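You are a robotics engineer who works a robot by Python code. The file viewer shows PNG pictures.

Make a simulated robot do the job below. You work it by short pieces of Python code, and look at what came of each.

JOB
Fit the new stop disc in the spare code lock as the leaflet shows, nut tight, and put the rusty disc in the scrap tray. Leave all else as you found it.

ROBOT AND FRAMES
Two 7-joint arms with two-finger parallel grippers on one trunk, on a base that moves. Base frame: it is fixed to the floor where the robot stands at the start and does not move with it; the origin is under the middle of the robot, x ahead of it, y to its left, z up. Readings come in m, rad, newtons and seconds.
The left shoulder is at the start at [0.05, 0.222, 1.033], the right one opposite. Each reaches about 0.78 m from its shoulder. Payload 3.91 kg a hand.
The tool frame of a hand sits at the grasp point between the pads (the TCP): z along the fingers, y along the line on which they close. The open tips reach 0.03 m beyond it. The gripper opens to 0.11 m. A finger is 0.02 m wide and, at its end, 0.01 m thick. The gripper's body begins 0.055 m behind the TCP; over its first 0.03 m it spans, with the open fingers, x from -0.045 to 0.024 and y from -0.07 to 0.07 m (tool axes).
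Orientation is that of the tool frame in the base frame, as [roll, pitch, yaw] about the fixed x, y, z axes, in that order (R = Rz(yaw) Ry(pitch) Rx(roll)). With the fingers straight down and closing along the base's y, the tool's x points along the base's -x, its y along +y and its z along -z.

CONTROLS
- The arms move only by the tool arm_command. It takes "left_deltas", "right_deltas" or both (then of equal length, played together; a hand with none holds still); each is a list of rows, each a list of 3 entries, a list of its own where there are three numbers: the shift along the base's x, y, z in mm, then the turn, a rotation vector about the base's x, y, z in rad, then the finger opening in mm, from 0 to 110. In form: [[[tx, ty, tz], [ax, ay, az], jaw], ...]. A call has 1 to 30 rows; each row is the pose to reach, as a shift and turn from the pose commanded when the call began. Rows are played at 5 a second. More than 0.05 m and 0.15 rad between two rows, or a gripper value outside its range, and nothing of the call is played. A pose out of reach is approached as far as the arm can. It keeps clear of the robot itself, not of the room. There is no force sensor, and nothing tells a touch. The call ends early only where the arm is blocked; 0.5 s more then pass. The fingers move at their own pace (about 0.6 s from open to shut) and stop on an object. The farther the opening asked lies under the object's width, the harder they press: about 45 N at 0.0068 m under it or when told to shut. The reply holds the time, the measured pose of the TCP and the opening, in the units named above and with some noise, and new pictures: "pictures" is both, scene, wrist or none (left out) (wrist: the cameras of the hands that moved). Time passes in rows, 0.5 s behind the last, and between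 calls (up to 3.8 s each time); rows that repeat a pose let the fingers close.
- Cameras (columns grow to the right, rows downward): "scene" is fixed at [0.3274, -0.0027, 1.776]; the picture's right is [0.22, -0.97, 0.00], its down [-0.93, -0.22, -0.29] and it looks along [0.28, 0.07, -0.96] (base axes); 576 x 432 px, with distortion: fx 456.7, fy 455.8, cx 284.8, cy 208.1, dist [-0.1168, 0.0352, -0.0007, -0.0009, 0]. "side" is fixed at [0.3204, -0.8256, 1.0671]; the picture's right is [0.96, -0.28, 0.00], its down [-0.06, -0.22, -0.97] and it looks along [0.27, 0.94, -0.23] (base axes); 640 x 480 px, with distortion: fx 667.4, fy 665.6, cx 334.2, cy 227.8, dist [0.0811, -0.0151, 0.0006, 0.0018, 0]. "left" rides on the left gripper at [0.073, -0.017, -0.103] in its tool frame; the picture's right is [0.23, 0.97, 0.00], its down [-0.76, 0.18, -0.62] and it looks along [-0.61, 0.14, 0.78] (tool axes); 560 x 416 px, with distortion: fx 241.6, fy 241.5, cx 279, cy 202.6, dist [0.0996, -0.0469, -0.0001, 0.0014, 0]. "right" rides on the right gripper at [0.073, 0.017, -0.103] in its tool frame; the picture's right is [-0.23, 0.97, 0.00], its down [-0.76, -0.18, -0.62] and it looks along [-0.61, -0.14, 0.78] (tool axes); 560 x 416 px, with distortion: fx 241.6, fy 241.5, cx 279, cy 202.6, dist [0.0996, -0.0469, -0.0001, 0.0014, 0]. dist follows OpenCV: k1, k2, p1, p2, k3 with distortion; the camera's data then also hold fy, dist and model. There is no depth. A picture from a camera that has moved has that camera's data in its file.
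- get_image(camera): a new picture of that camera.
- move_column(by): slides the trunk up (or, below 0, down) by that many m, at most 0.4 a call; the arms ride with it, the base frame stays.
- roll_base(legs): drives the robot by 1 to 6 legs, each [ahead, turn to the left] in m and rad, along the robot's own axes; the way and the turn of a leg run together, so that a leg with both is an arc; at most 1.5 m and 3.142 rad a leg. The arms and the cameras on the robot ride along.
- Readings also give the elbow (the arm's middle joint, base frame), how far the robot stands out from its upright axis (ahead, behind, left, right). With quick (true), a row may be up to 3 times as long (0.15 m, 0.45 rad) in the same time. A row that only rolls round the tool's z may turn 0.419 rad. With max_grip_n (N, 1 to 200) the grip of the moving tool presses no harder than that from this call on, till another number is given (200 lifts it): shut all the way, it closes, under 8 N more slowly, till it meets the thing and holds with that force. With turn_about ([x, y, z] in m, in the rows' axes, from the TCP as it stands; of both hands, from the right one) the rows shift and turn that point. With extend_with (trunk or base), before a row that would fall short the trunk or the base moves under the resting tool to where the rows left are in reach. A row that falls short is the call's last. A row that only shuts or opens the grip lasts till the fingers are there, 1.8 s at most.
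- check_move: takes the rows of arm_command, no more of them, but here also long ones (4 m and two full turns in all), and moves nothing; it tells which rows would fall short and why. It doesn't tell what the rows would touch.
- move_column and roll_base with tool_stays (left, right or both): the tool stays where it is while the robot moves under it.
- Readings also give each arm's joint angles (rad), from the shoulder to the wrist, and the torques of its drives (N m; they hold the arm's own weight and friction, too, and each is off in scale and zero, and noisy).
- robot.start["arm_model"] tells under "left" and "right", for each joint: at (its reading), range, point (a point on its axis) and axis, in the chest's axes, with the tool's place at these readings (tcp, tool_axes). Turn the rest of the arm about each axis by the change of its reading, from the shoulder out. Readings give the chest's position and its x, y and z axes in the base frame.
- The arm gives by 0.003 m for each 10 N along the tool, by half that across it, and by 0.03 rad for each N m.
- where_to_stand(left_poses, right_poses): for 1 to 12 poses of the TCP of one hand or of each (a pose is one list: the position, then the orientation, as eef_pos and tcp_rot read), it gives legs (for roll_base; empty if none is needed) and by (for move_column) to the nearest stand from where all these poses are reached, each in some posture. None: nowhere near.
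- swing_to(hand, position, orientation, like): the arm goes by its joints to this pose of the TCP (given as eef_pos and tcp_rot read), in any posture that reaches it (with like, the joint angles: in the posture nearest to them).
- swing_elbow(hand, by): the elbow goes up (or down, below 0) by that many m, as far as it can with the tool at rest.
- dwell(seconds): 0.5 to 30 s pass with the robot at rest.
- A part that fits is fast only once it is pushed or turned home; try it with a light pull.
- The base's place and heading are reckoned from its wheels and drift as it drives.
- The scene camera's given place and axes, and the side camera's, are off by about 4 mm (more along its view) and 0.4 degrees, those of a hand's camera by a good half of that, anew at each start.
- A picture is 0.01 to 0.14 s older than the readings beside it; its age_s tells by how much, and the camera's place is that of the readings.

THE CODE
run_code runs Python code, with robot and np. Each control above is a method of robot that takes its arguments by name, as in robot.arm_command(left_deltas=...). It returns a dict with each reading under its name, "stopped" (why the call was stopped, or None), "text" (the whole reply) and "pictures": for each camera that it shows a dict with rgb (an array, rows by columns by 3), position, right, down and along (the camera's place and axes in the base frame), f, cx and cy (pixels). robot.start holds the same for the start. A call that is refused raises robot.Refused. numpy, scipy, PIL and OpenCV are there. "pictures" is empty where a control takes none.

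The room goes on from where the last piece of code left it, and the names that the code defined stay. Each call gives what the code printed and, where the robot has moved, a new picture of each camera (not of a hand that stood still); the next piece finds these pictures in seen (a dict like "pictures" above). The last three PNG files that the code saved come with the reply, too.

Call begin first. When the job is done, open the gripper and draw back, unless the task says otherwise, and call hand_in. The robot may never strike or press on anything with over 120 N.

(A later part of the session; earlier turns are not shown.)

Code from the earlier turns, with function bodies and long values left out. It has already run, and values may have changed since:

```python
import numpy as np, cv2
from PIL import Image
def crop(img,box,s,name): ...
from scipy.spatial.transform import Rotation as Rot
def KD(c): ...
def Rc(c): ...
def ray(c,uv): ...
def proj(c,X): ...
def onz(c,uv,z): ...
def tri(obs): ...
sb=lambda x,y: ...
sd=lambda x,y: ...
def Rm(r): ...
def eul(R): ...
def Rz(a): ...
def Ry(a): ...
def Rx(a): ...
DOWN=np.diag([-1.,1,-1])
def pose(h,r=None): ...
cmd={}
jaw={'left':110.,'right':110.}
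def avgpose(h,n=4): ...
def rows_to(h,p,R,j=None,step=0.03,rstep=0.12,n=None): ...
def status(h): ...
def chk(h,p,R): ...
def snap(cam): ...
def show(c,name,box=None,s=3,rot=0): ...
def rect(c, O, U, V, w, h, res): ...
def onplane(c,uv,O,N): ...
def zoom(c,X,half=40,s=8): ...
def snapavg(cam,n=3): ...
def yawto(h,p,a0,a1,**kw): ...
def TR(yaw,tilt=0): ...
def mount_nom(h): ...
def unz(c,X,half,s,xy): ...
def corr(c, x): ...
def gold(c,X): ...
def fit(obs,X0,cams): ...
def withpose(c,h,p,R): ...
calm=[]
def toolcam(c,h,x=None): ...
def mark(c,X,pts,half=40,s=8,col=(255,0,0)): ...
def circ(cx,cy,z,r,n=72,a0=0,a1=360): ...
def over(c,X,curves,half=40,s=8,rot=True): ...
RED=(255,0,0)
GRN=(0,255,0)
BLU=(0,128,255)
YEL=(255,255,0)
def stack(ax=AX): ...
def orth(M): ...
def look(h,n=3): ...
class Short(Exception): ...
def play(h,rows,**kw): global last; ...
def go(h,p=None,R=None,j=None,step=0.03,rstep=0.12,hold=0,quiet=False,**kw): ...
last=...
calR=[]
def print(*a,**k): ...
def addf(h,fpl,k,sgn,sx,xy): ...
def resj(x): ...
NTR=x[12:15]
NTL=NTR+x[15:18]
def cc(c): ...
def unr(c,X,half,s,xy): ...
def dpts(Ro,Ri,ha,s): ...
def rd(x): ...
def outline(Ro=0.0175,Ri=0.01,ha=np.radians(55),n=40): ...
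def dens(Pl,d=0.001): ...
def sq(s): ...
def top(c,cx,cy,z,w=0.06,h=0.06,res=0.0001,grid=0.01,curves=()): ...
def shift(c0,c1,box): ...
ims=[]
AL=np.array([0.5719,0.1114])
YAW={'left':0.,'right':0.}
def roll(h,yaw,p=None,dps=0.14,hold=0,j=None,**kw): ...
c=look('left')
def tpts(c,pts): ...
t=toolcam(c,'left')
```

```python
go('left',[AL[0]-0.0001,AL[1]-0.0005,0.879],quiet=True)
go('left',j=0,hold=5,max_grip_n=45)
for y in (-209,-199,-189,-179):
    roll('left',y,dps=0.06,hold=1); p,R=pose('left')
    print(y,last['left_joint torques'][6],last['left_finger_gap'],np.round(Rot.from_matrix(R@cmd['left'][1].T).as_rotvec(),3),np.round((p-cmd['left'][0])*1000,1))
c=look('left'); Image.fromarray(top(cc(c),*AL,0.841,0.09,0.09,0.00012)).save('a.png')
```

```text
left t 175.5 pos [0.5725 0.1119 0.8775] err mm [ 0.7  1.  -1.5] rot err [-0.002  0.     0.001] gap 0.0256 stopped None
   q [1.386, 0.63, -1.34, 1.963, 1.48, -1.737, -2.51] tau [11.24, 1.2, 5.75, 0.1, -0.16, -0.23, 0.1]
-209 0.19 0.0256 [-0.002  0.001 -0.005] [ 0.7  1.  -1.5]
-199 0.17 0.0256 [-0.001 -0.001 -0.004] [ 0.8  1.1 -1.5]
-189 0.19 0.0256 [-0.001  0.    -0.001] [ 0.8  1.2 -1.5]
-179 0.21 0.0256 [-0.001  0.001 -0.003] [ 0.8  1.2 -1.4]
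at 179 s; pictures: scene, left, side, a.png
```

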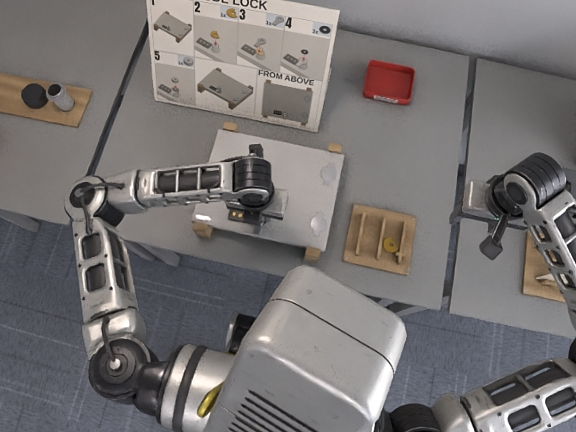

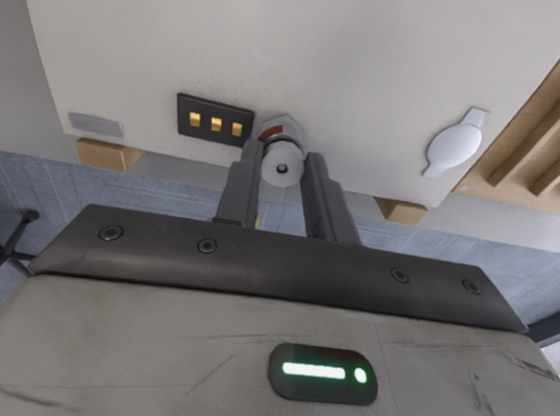

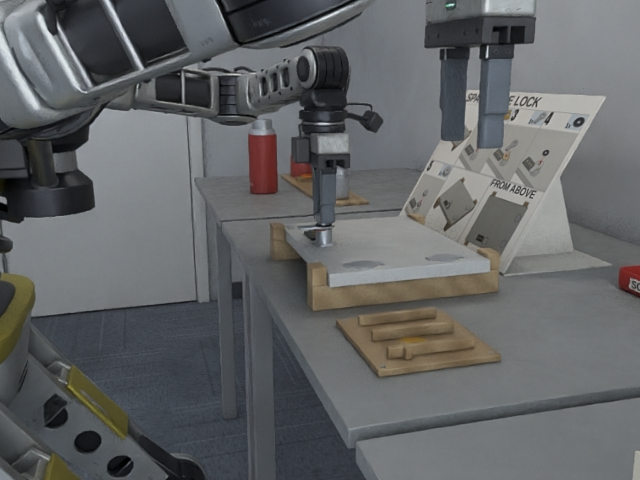

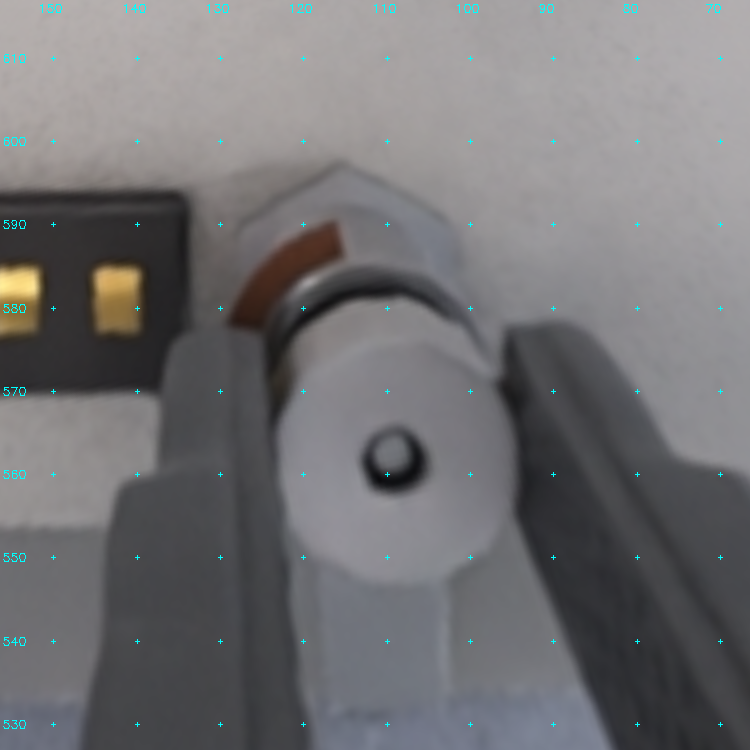

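```python
def tzoom(c,curves=(),half=36,s=6,X=(0,0,0.026)): return over(toolcam(c,c['h']),X,list(curves),half,s)
ref=[(circ(0,0,0.020,0.013,36),RED)]
ims=[tzoom(c,ref)]
for y in (-114,-49,16,81):
    p=cmd['left'][0]+[0,0,0.00025]
    roll('left',y,p,dps=0.14,hold=1); p,R=pose('left')
    print(y,last['left_joint torques'],last['left_finger_gap'],np.round(Rot.from_matrix(R@cmd['left'][1].T).as_rotvec(),3),np.round((p-cmd['left'][0])*1000,1),p)
    ims.append(tzoom(look('left'),ref))
sd1=snapavg('side',4)
go('left',j=45,hold=3); c=look('left'); ims.append(tzoom(c,ref))
Image.fromarray(np.vstack([np.hstack(ims[:3]),np.hstack(ims[3:])])).save('a.png')
```

```text
-114 [10.11, -0.22, 5.64, 1.04, 0.51, -0.22, 0.13] 0.0256 [ 0.001 -0.002 -0.002] [ 0.5  1.4 -1.5] [0.5723 0.1123 0.8777]
-49 [11.08, -0.31, 6.27, 0.49, -0.02, 0.26, 0.11] 0.0256 [0.003 0.001 0.002] [-0.4  0.8 -0.4] [0.5714 0.1117 0.8791]
16 [11.36, 0.72, 5.86, 0.38, -0.04, -0.27, 0.06] 0.0256 [-0.004  0.003 -0.001] [-0.4  0.6 -0.5] [0.5714 0.1115 0.8792]
81 [10.51, 2.1, 6.07, 0.34, 0.14, -0.56, 0.05] 0.0256 [-0.005  0.    -0.   ] [-0.2  0.5 -0.6] [0.5716 0.1114 0.8794]
left t 188.9 pos [0.5715 0.1115 0.8794] err mm [-0.3  0.6 -0.6] rot err [-0.005  0.    -0.   ] gap 0.0447 stopped None
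   q [1.339, 0.625, -1.293, 1.969, 1.45, -1.766, 2.726] tau [11.3, 1.1, 5.66, 0.43, -0.04, -0.12, 0.04]
at 189 s; pictures: scene, left, side, a.png
```

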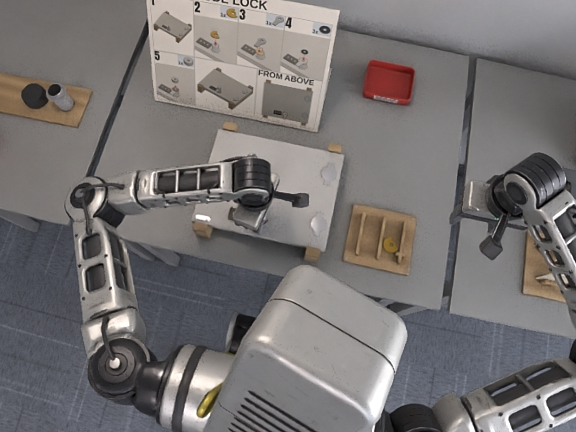

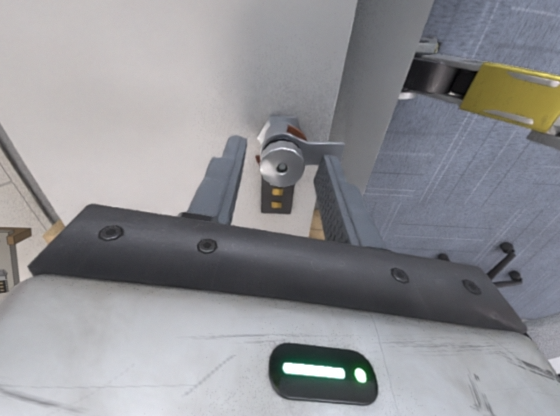

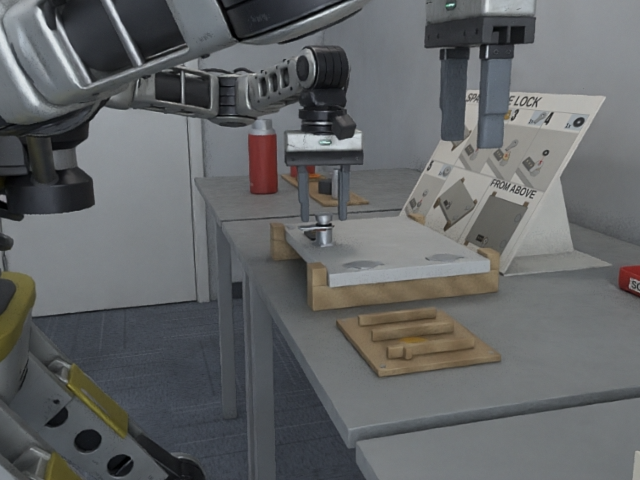

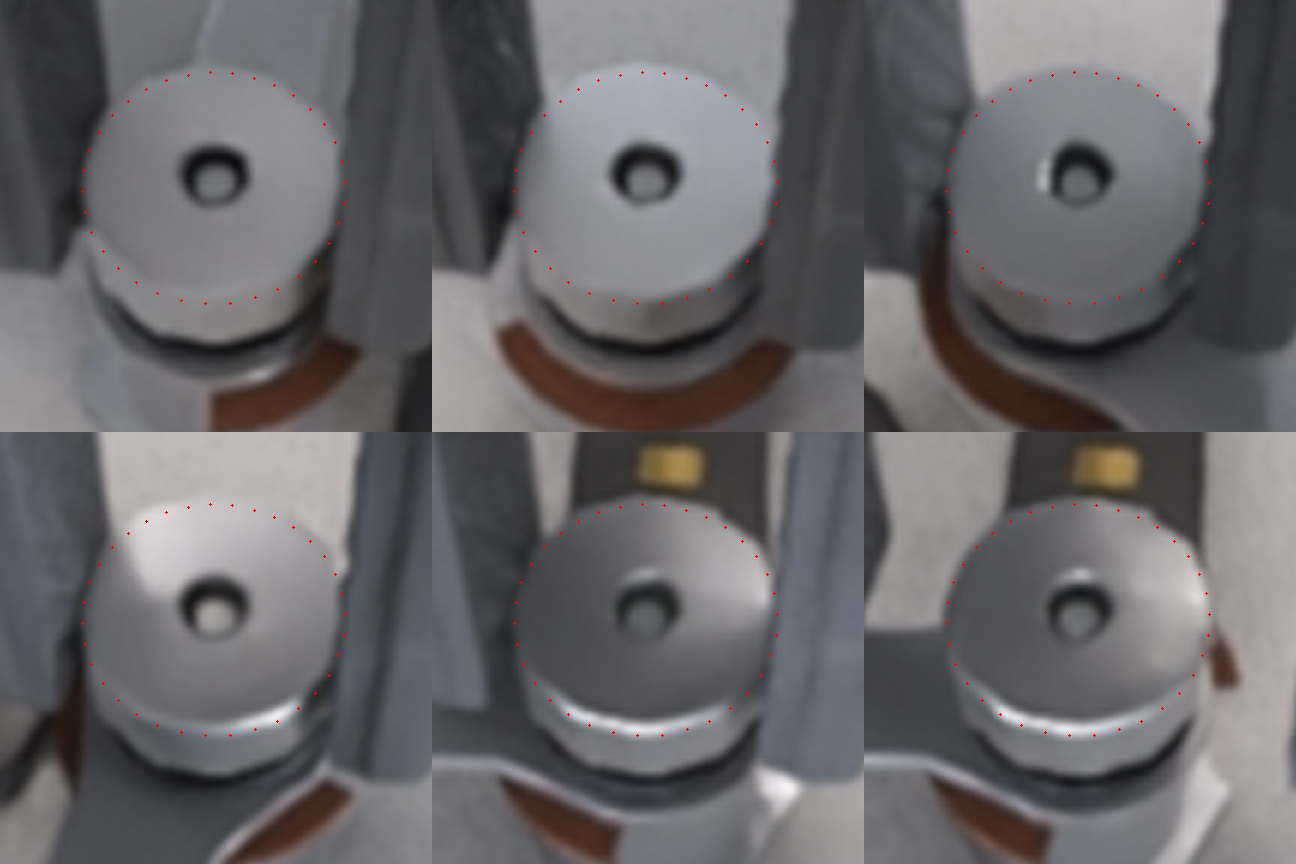

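```python
ALc=cmd['left'][0][:2].copy(); turned=300
def gw(c):
    # gold wheel centroids
    t=cc(c); return [gold(c,None) for _ in []]
def stroke(z0,rise=0.0008):
    global turned
    roll('left',-219,[*ALc,z0],dps=0.35,j=45,hold=1)
    go('left',j=0,hold=4,quiet=True)
    roll('left',81,[*ALc,z0+rise],dps=0.2,hold=1); turned+=300
    status('left')
def pull(d=0.002):
    c0=look('left'); p0=cmd['left'][0].copy()
    go('left',p0+[0,0,d],hold=2); c1=look('left')
    s=shift(c0,c1,(330,10,420,130)); s2=shift(c0,c1,(255,110,345,140))
    print('turned',turned,'shift edge',s,'lock',s2)
    return c0,c1,p0
stroke(0.8798)
c0,c1,p0=pull()
Image.fromarray(np.hstack([tzoom(c,ref,45,7) for c in (c0,c1)])).save('a.png')
```

```text
left t 200.4 pos [0.571  0.112  0.8791] err mm [-0.8  1.1 -1.5] rot err [0.    0.002 0.001] gap 0.0241 stopped None
   q [1.37, 0.62, -1.297, 1.963, 1.478, -1.777, 2.731] tau [10.7, 0.35, 6.2, 0.12, -0.07, -0.18, 0.06]
left t 201.0 pos [0.571  0.112  0.8791] err mm [-0.8  1.1 -3.5] rot err [ 0.     0.002 -0.   ] gap 0.0241 stopped None
   q [1.37, 0.62, -1.297, 1.965, 1.48, -1.777, 2.731] tau [12.97, 0.98, 7.51, 0.25, -0.04, -0.17, -0.05]
turned 600 shift edge [0.2168 1.6614] lock [0.0788 0.0971]
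at 201 s; pictures: scene, left, side, a.png
```

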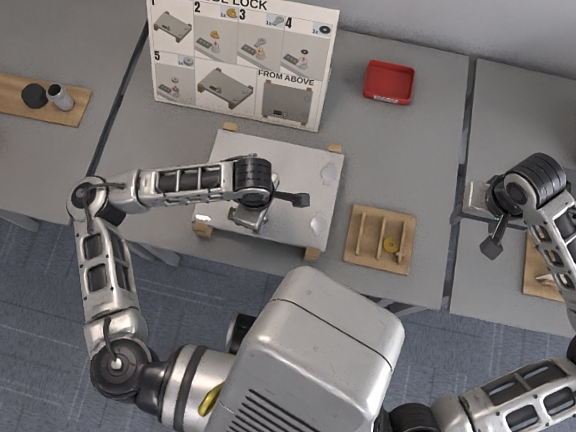

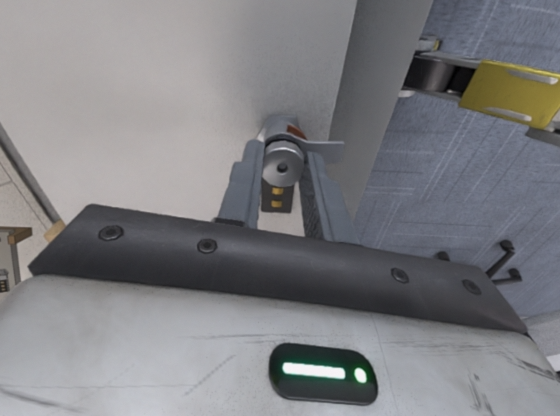

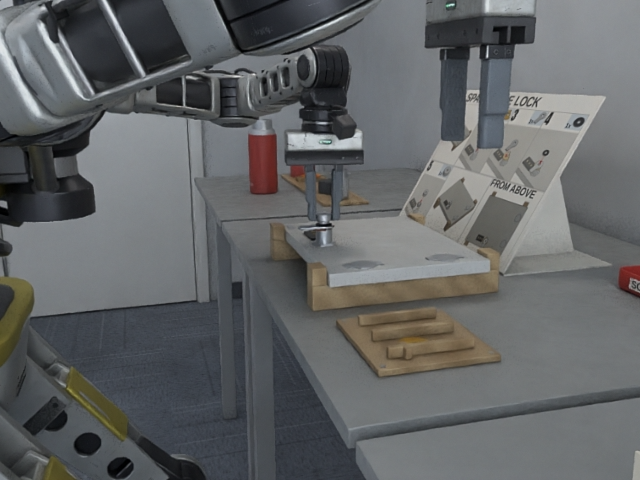

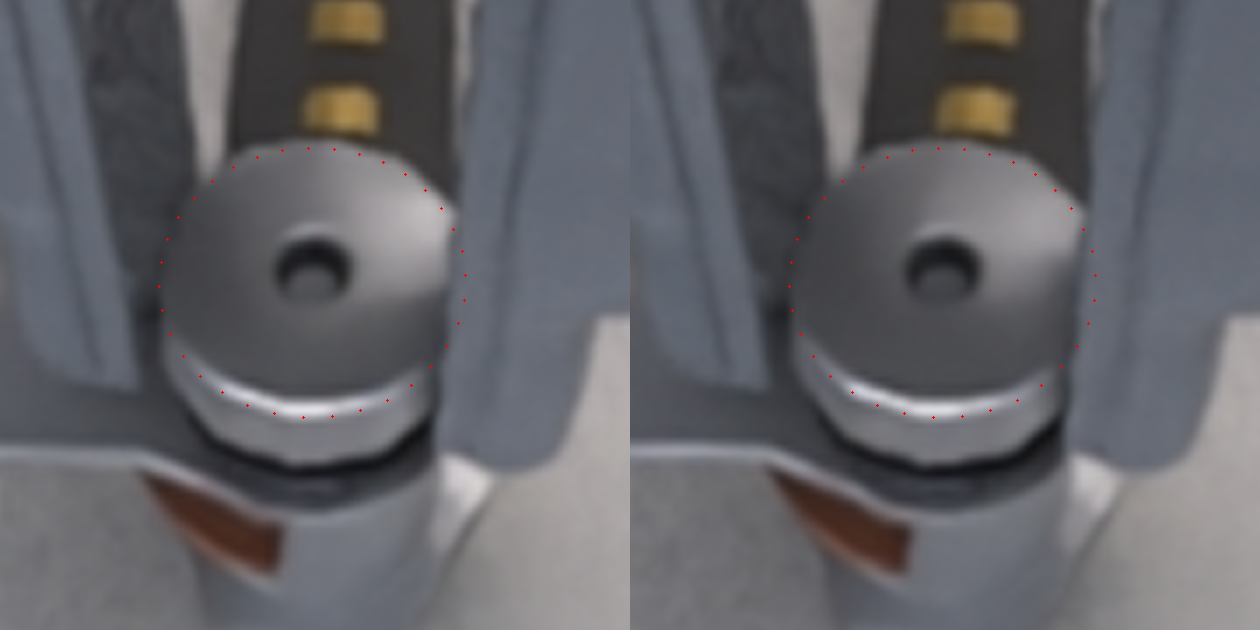

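```python
ims=[];z0=0.8806
for k in range(3):
    go('left',p0,quiet=True)
    stroke(z0); za=last['left_eef_pos'][2]
    c0,c1,p0=pull(); zb=last['left_eef_pos'][2]; z0=p0[2]
    ims+=[tzoom(c0,ref,45,5),tzoom(c1,ref,45,5)]
    s2=shift(c0,c1,(255,110,345,140))
    if zb-za>0.001 or abs(s2[1])>0.5: print('free?'); break
Image.fromarray(np.vstack([np.hstack(ims[0::2]),np.hstack(ims[1::2])])).save('a.png')
```

```text
left t 213.0 pos [0.5719 0.1113 0.8797] err mm [ 0.1  0.4 -1.7] rot err [-0.001 -0.001  0.003] gap 0.0239 stopped None
   q [1.382, 0.625, -1.309, 1.965, 1.487, -1.766, 2.733] tau [10.7, 0.54, 5.66, 0.34, -0.03, -0.33, 0.04]
left t 213.6 pos [0.5719 0.1113 0.8797] err mm [ 0.1  0.4 -3.7] rot err [-0.001 -0.001  0.001] gap 0.0239 stopped None
   q [1.382, 0.625, -1.309, 1.967, 1.489, -1.766, 2.733] tau [12.87, 1.03, 7.32, 0.06, -0.01, -0.24, -0.02]
turned 900 shift edge [0.2722 1.5662] lock [0.1411 0.0539]
left t 225.6 pos [0.5712 0.1116 0.8806] err mm [-0.6  0.7 -1.6] rot err [-0.003 -0.005 -0.001] gap 0.0256 stopped None
   q [1.388, 0.625, -1.302, 1.967, 1.492, -1.773, 2.735] tau [10.75, -0.51, 6.28, 0.36, -0.12, 0.43, 0.06]
left t 226.2 pos [0.5712 0.1115 0.8806] err mm [-0.6  0.6 -3.6] rot err [-0.001 -0.006  0.001] gap 0.0256 stopped None
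   q [1.388, 0.625, -1.302, 1.969, 1.491, -1.775, 2.737] tau [12.66, 0.02, 7.56, 0.51, 0.02, 0.44, 0.05]
turned 1200 shift edge [0.4236 1.7715] lock [0.1156 0.0537]
left t 238.2 pos [0.5711 0.1122 0.8828] err mm [-0.7  1.3 -0.2] rot err [0.003 0.    0.008] gap 0.0239 stopped None
   q [1.391, 0.623, -1.302, 1.965, 1.496, -1.777, 2.74] tau [11.27, -0.51, 5.64, 0.34, 0.18, 0.25, 0.06]
left t 238.9 pos [0.5717 0.1119 0.8839] err mm [-0.1  1.  -1.1] rot err [ 0.002 -0.002  0.004] gap 0.0239 stopped None
   q [1.393, 0.621, -1.302, 1.965, 1.497, -1.78, 2.738] tau [11.75, -0.49, 6.5, 0.21, 0.21, 0.26, 0.04]
turned 1500 shift edge [ 0.1731 -1.2011] lock [ 0.1331 -0.4366]
free?
at 239 s; pictures: scene, left, side, a.png
```

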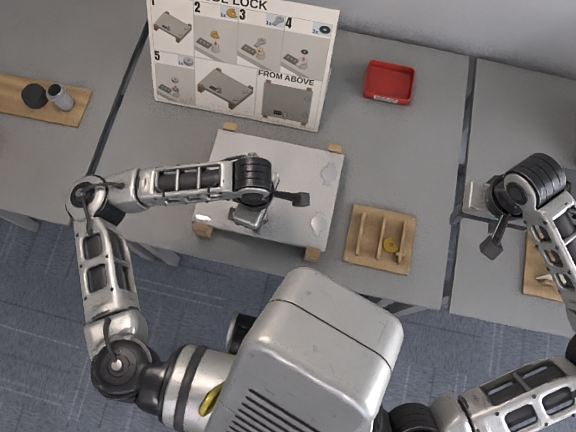

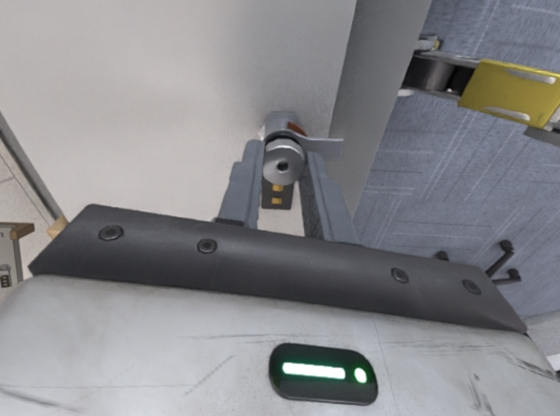

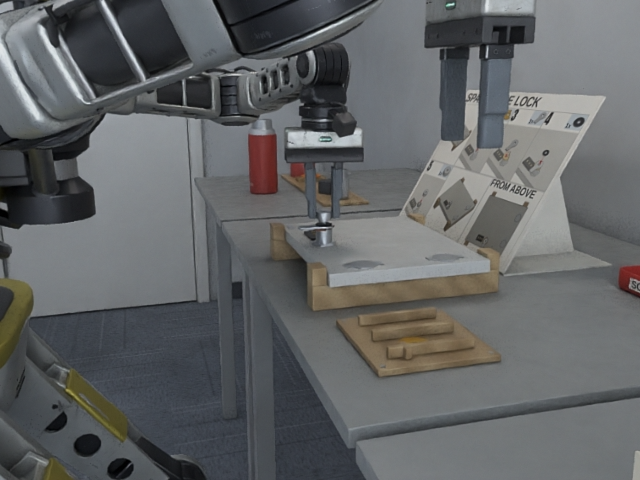

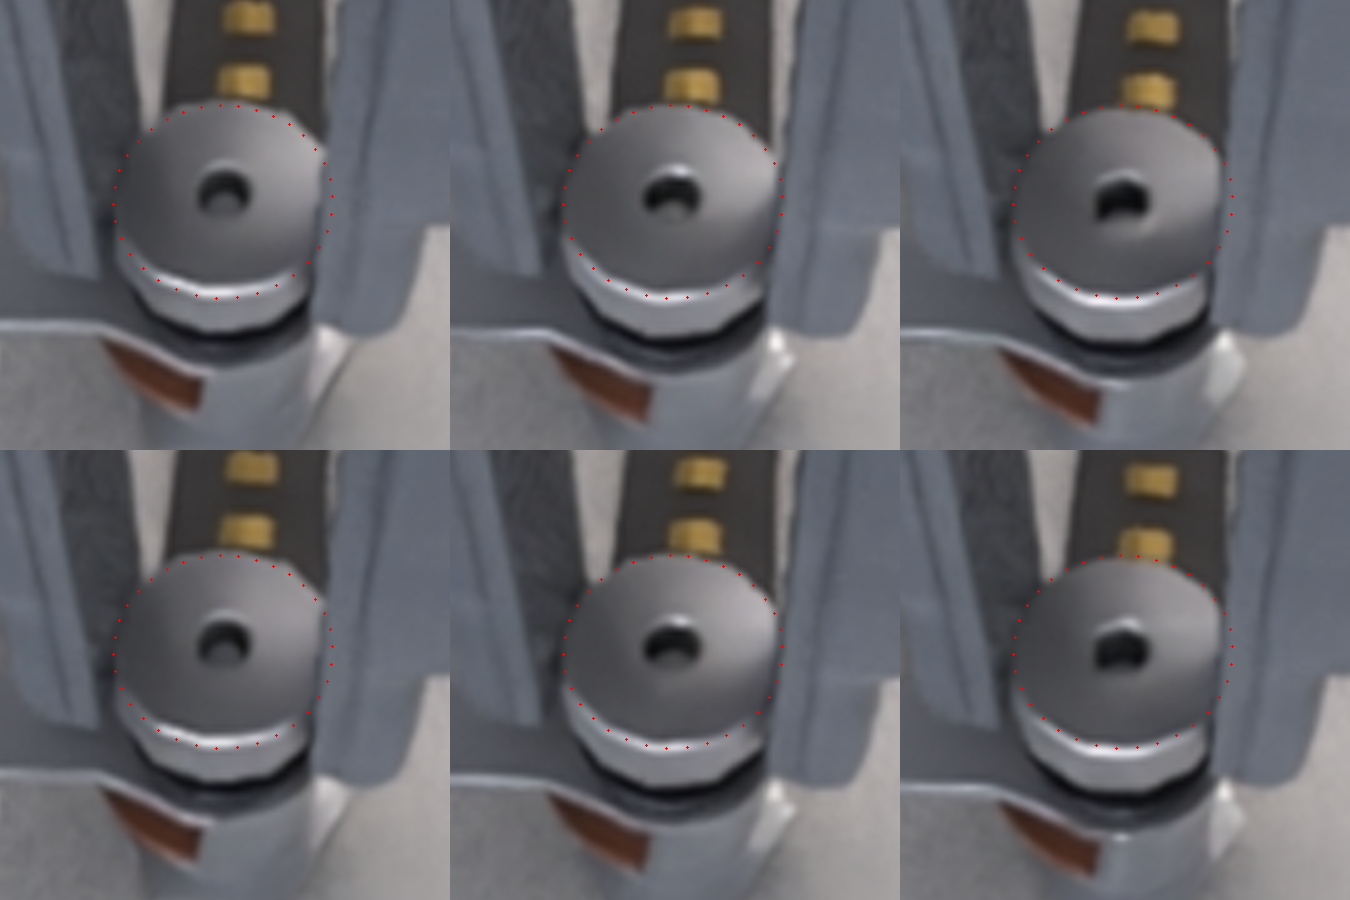

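```python
for z in (0.887,0.890,0.895,0.905):
    go('left',[*ALc,z],step=0.002,hold=1)
    if cmd['left'][0][2]-last['left_eef_pos'][2]>0.0028: print('held back'); break
c=look('left'); sdn=snapavg('side',4)
show(sdn,'b.png',(290,170,360,255),10)
Image.fromarray(tzoom(c,ref,50,8,X=(0,0,0.035))).save('a.png')
```

```text
left t 239.5 pos [0.5711 0.1106 0.8849] err mm [-0.7 -0.3 -2.1] rot err [-0.    -0.003 -0.   ] gap 0.0239 stopped None
   q [1.395, 0.623, -1.299, 1.969, 1.501, -1.782, 2.737] tau [11.82, 0.23, 6.3, -0.06, 0.31, -0.09, 0.0]
left t 240.2 pos [0.5708 0.1112 0.8882] err mm [-1.   0.3 -1.8] rot err [ 0.002 -0.001 -0.   ] gap 0.0239 stopped None
   q [1.401, 0.62, -1.293, 1.963, 1.508, -1.789, 2.737] tau [12.04, -0.23, 6.33, 0.16, 0.2, 0.15, 0.09]
left t 241.2 pos [0.5717 0.1111 0.894 ] err mm [-0.1  0.2 -1. ] rot err [-0.    -0.003 -0.002] gap 0.0238 stopped None
   q [1.41, 0.616, -1.285, 1.963, 1.52, -1.798, 2.74] tau [11.75, 0.25, 6.08, -0.31, 0.04, -0.25, 0.07]
left t 242.7 pos [0.5733 0.1101 0.9032] err mm [ 1.5 -0.8 -1.8] rot err [-0.    -0.003 -0.002] gap 0.0237 stopped None
   q [1.475, 0.628, -1.344, 1.96, 1.562, -1.758, 2.74] tau [11.47, 1.43, 6.0, -0.4, 0.05, -0.21, 0.05]
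at 243 s; pictures: scene, left, side, b.png, a.png
```

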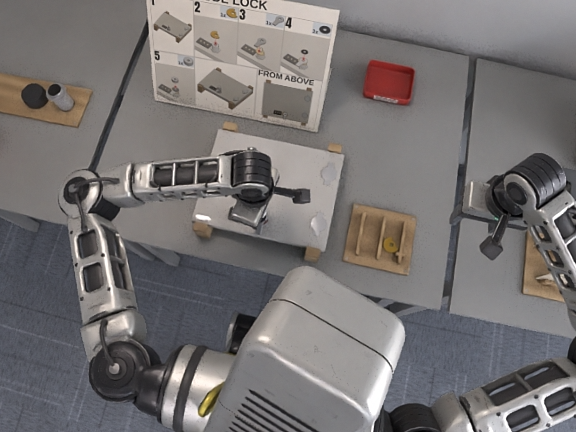

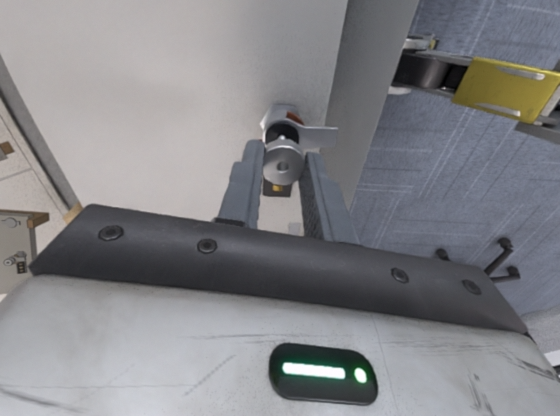

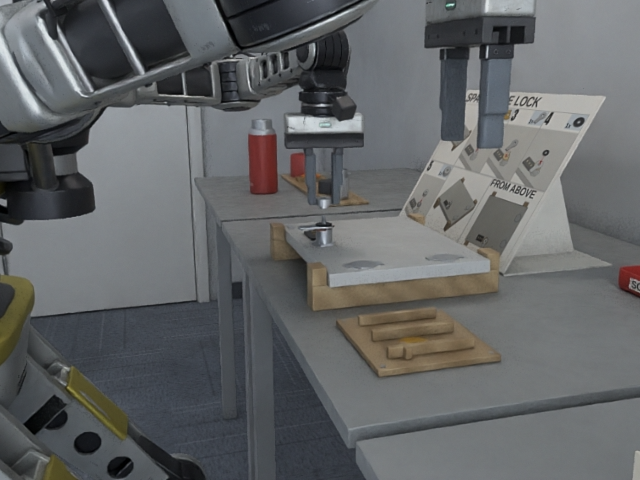

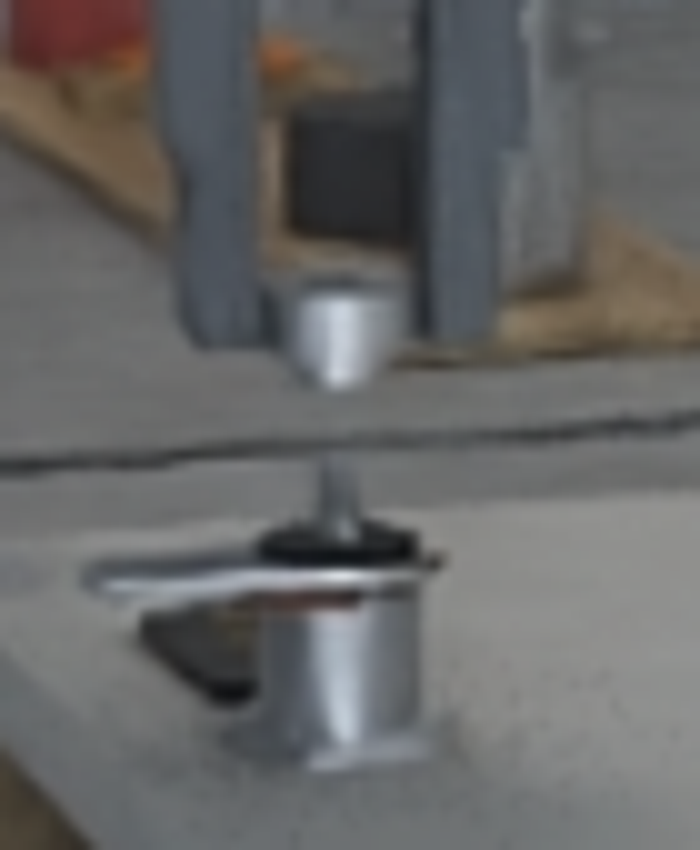

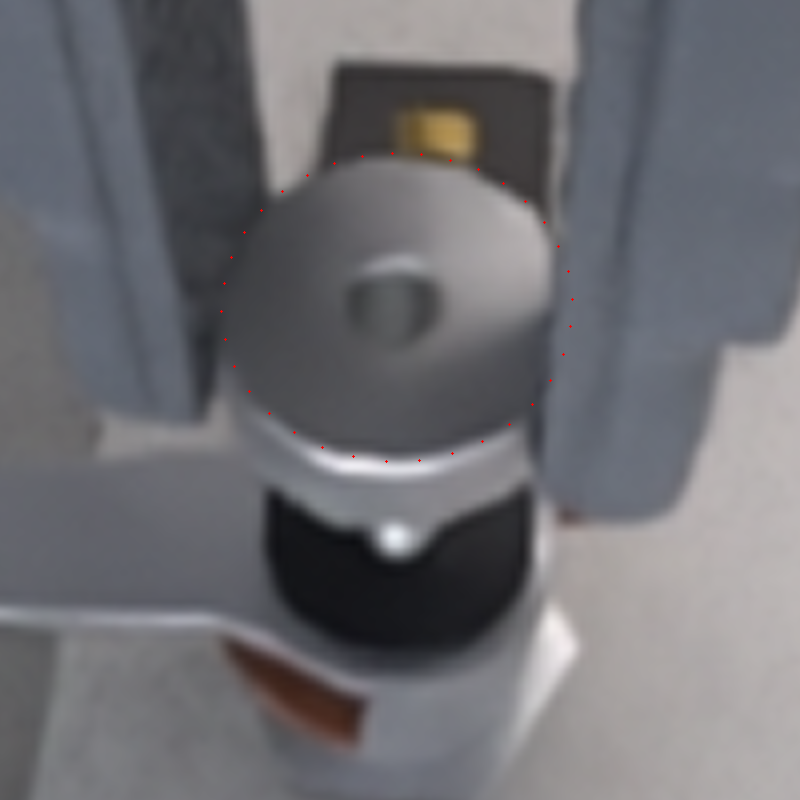

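```python
def touch(h,xy,z0,z1,dz=0.001,tol=0.0025,verbose=True):
    """lower in steps until the measured height stops following; returns the measured contact height"""
    log=[]
    for z in np.arange(z0,z1-1e-6,-dz):
        go(h,[*xy,z],hold=0,quiet=True); zm=last[h+'_eef_pos'][2]; log.append((round(z,4),zm,last[h+'_joint torques'][0]))
        if len(log)>=3 and abs(log[-1][1]-log[-3][1])<0.00035 and zm-z>tol-ZB[h]: break
    if verbose: print(log)
    return log
ZB={'left':0.0008,'right':0.0}
go('left',[*ALc,0.915],quiet=True)
NP=np.array([0.68,0.20])
roll('left',0,[*NP,0.90],dps=0.14)
go('left',[*NP,0.856],step=0.012,hold=1)
log=touch('left',NP,0.854,0.842)
c=look('left'); Image.fromarray(tzoom(c,ref,50,8)).save('a.png')
```

```text
left t 247.2 pos [0.6787 0.2005 0.8549] err mm [-1.3  0.5 -1.1] rot err [0.003 0.002 0.003] gap 0.0237 stopped None
   q [1.408, 0.695, -1.381, 1.534, 1.442, -1.655, 0.831] tau [12.83, 0.7, 6.17, 0.17, -0.03, -0.13, 0.01]
[(np.float64(0.854), 0.8531, 12.68), (np.float64(0.853), 0.8525, 12.89), (np.float64(0.852), 0.8508, 12.68), (np.float64(0.851), 0.8502, 12.65), (np.float64(0.85), 0.8501, 12.76), (np.float64(0.849), 0.8483, 12.62), (np.float64(0.848), 0.8479, 12.55), (np.float64(0.847), 0.8479, 11.49), (np.float64(0.846), 0.8479, 10.37)]
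at 251 s; pictures: scene, left, side, a.png
```

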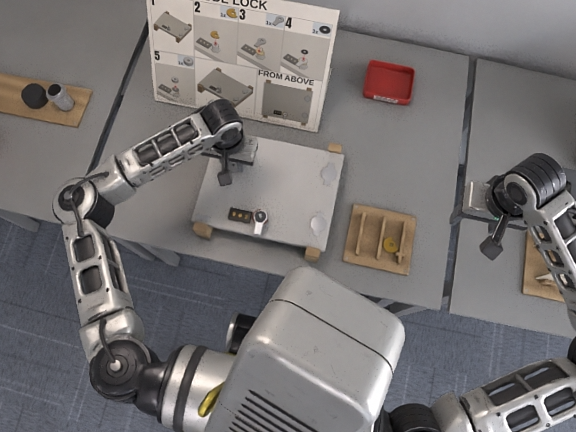

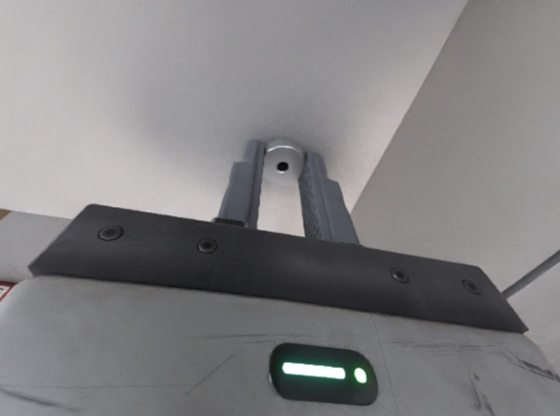

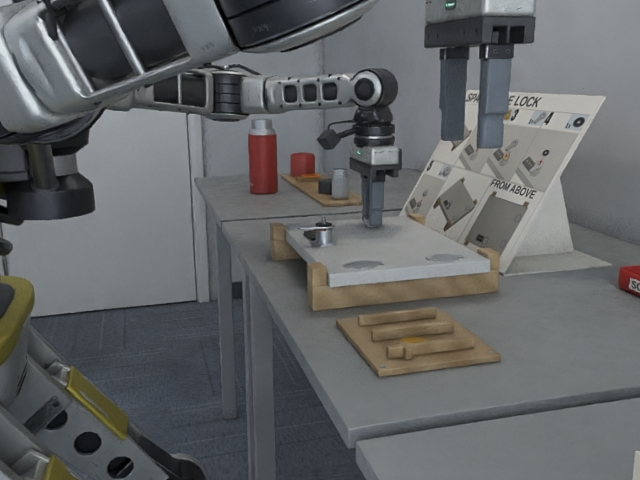

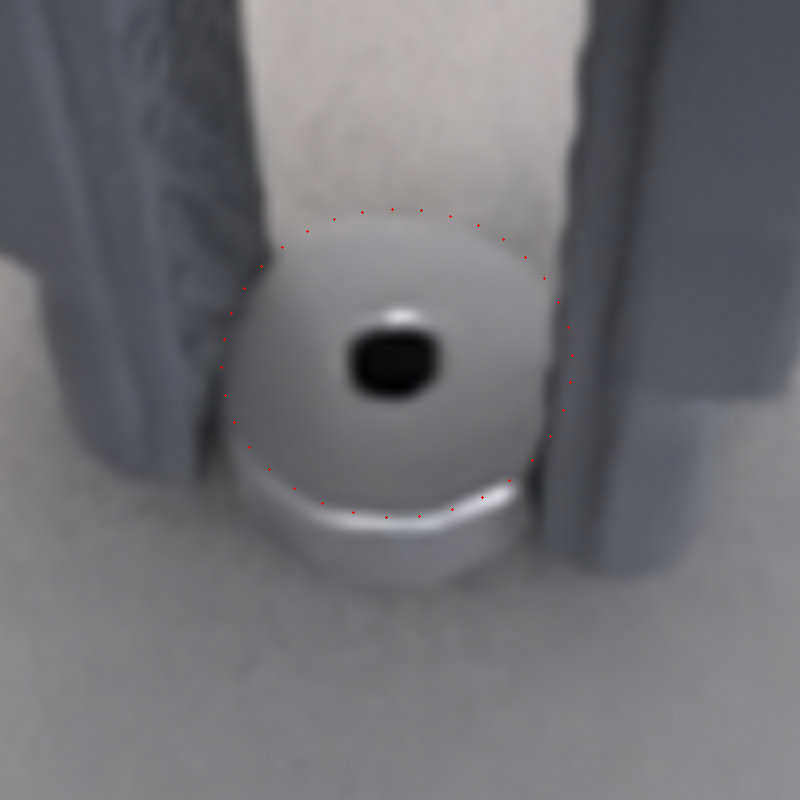

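```python
go('left',[*NP,0.8476],quiet=True)
go('left',j=45,hold=3,quiet=True)
cn=look('left')
go('left',[*NP,0.90],quiet=True)
go('left',[*AL,0.895],j=70,hold=2); w=[look('left')]
for yw,tl,p in [(-90,0,[*AL,0.89]),(-90,45,[AL[0],AL[1],0.862])]:
    go('left',p,TR(yw,tl),hold=3); w.append(look('left'))
A2=NTL[:2]
def stack(ax=A2):
    return [(circ(*ax,0.8571,0.0025,12),RED),(circ(*ax,0.8436,0.012,48),GRN),(circ(*ax,0.8411,0.012,48),GRN),(circ(*ax,0.8411,0.014,48),BLU),(circ(*ax,0.8386,0.014,48),BLU),(circ(*ax,0.8386,0.018,48),YEL),(circ(*ax,0.8361,0.018,48),YEL)]
Image.fromarray(np.vstack([np.hstack([over(cc(c),[*A2,0.843],cv,38,6) for c in w]) for cv in ([],stack())])).save('a.png')
Image.fromarray(over(cc(w[2]),[*A2,0.843],stack(),38,13)).save('b.png')
```

```text
left t 255.0 pos [0.5696 0.111  0.8947] err mm [-2.3 -0.4 -0.3] rot err [0.003 0.    0.003] gap 0.0698 stopped None
   q [1.466, 0.628, -1.353, 1.965, 1.552, -1.752, 1.333] tau [10.77, 1.38, 6.11, -0.42, 0.14, -0.12, -0.02]
left t 258.5 pos [0.5715 0.1109 0.8896] err mm [-0.4 -0.5 -0.4] rot err [ 0.003 -0.    -0.002] gap 0.0698 stopped None
   q [1.478, 0.635, -1.377, 1.965, 1.553, -1.73, -0.244] tau [11.32, 0.86, 5.93, -0.32, 0.03, -0.19, 0.02]
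left t 260.6 pos [0.5716 0.1106 0.861 ] err mm [-0.3 -0.8 -1. ] rot err [ 0.005 -0.003 -0.003] gap 0.0698 stopped None
   q [1.033, 1.011, -1.138, 2.014, 1.81, -1.044, -0.757] tau [9.58, 2.58, 5.57, 1.35, 0.29, 0.19, 0.07]
at 261 s; pictures: scene, left, side, a.png, b.png
```

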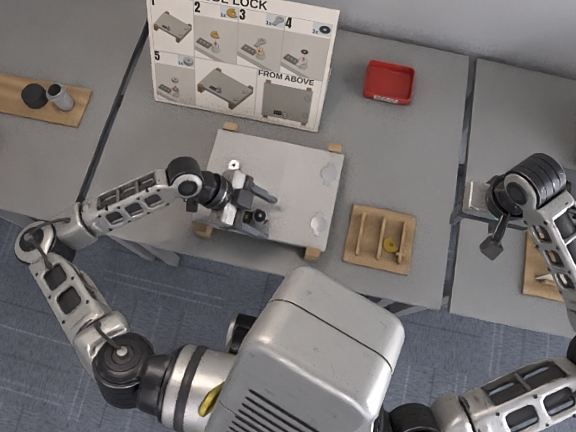

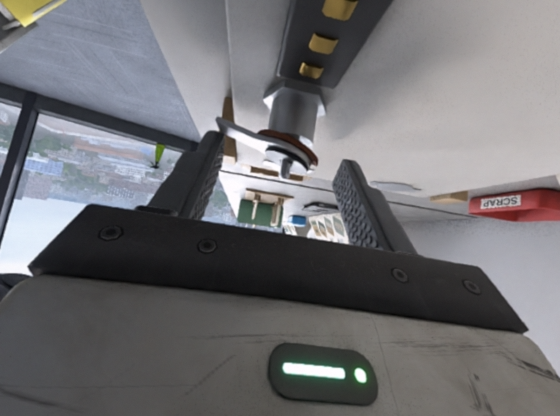

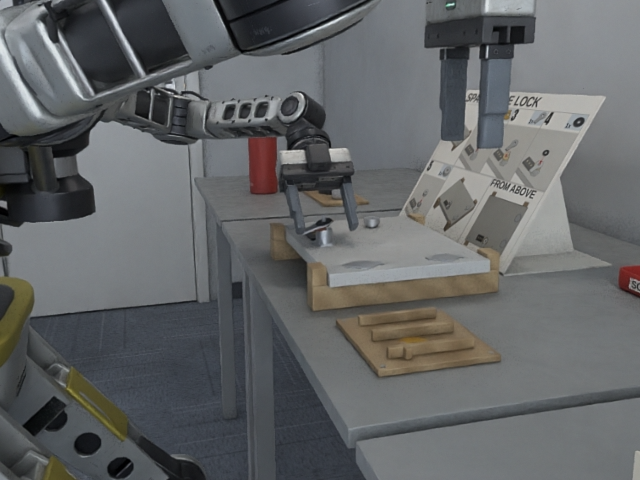

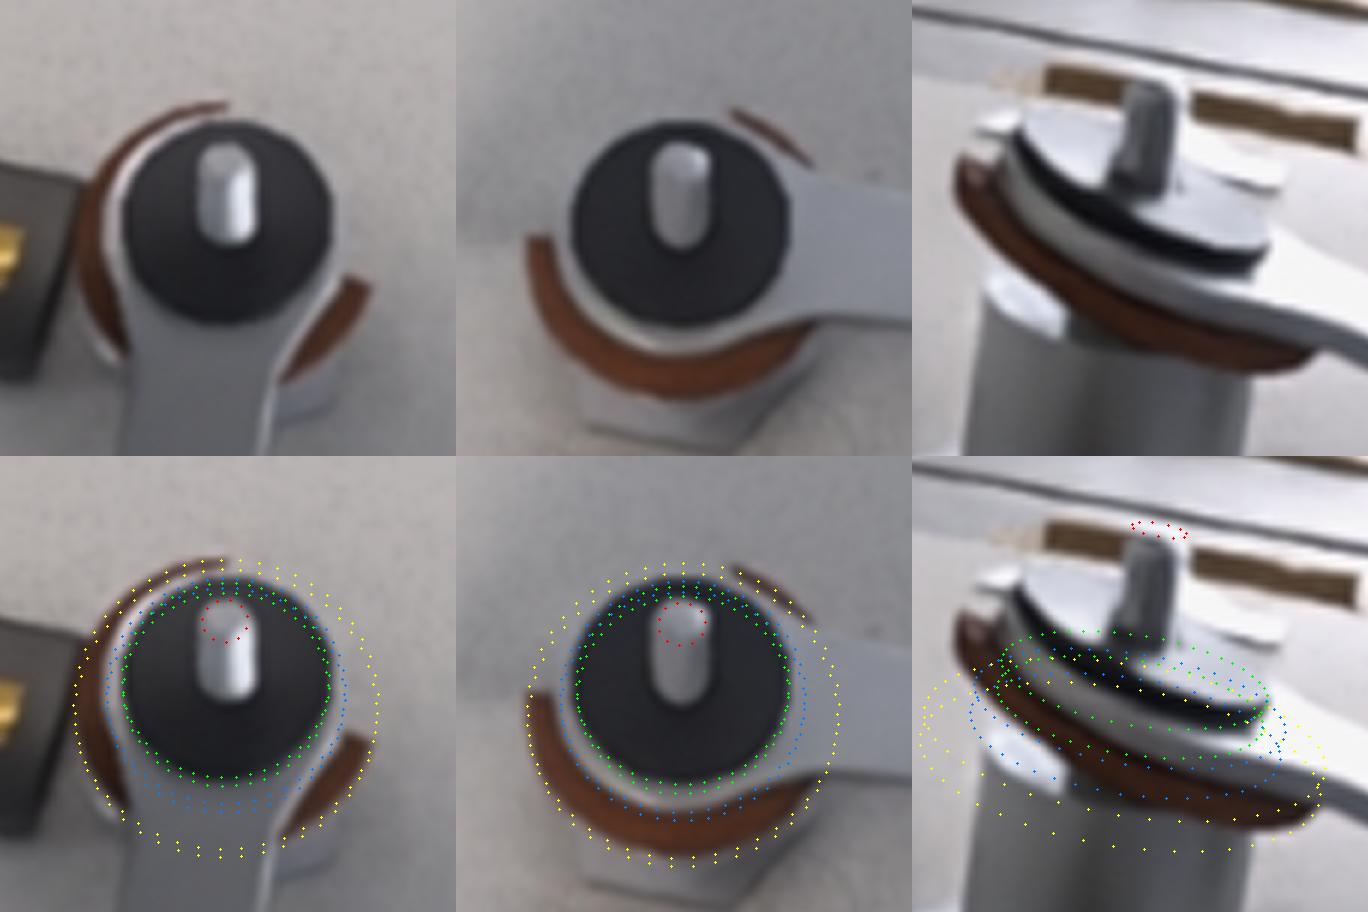

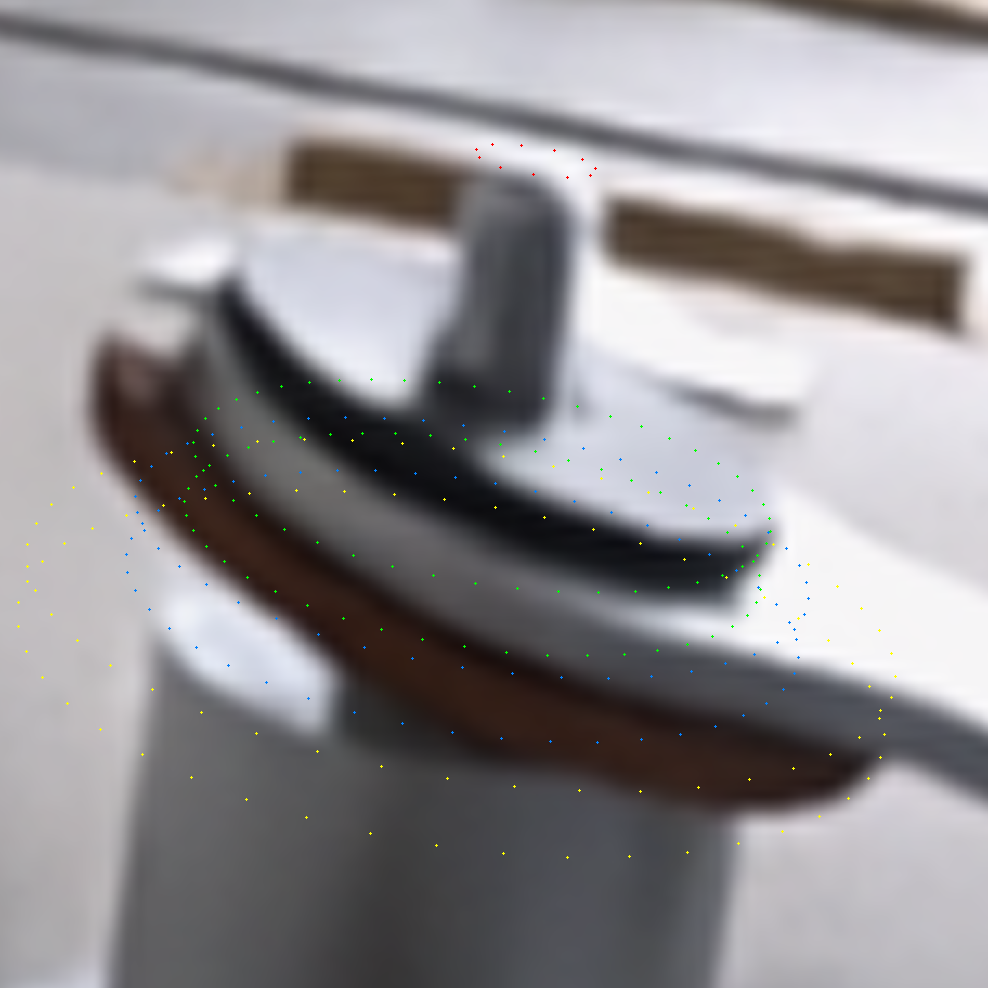

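```python
go('left',[AL[0],AL[1],0.875],step=0.003,hold=2)
go('left',j=110,hold=3,quiet=True)
go('left',[AL[0],AL[1]+0.005,0.866],step=0.004,hold=2); w3=look('left')
Image.fromarray(over(cc(w3),[*A2,0.843],stack(),38,13)).save('b.png')
show(snapavg('side',4),'a.png',(290,195,360,255),10)
```

```text
left t 262.1 pos [0.571  0.1109 0.873 ] err mm [-0.9 -0.5 -2. ] rot err [ 0.008 -0.001 -0.005] gap 0.0698 stopped None
   q [1.056, 1.014, -1.122, 2.026, 1.826, -1.068, -0.735] tau [9.45, 3.43, 5.84, 1.17, 0.42, 0.32, 0.07]
left t 264.4 pos [0.5716 0.1167 0.8652] err mm [-0.3  0.3 -0.8] rot err [-0.003 -0.005 -0.005] gap 0.11 stopped None
   q [1.026, 1.028, -1.122, 2.019, 1.831, -1.049, -0.773] tau [9.67, 3.21, 5.91, 1.43, 0.45, 0.24, 0.06]
at 264 s; pictures: scene, left, side, b.png, a.png
```

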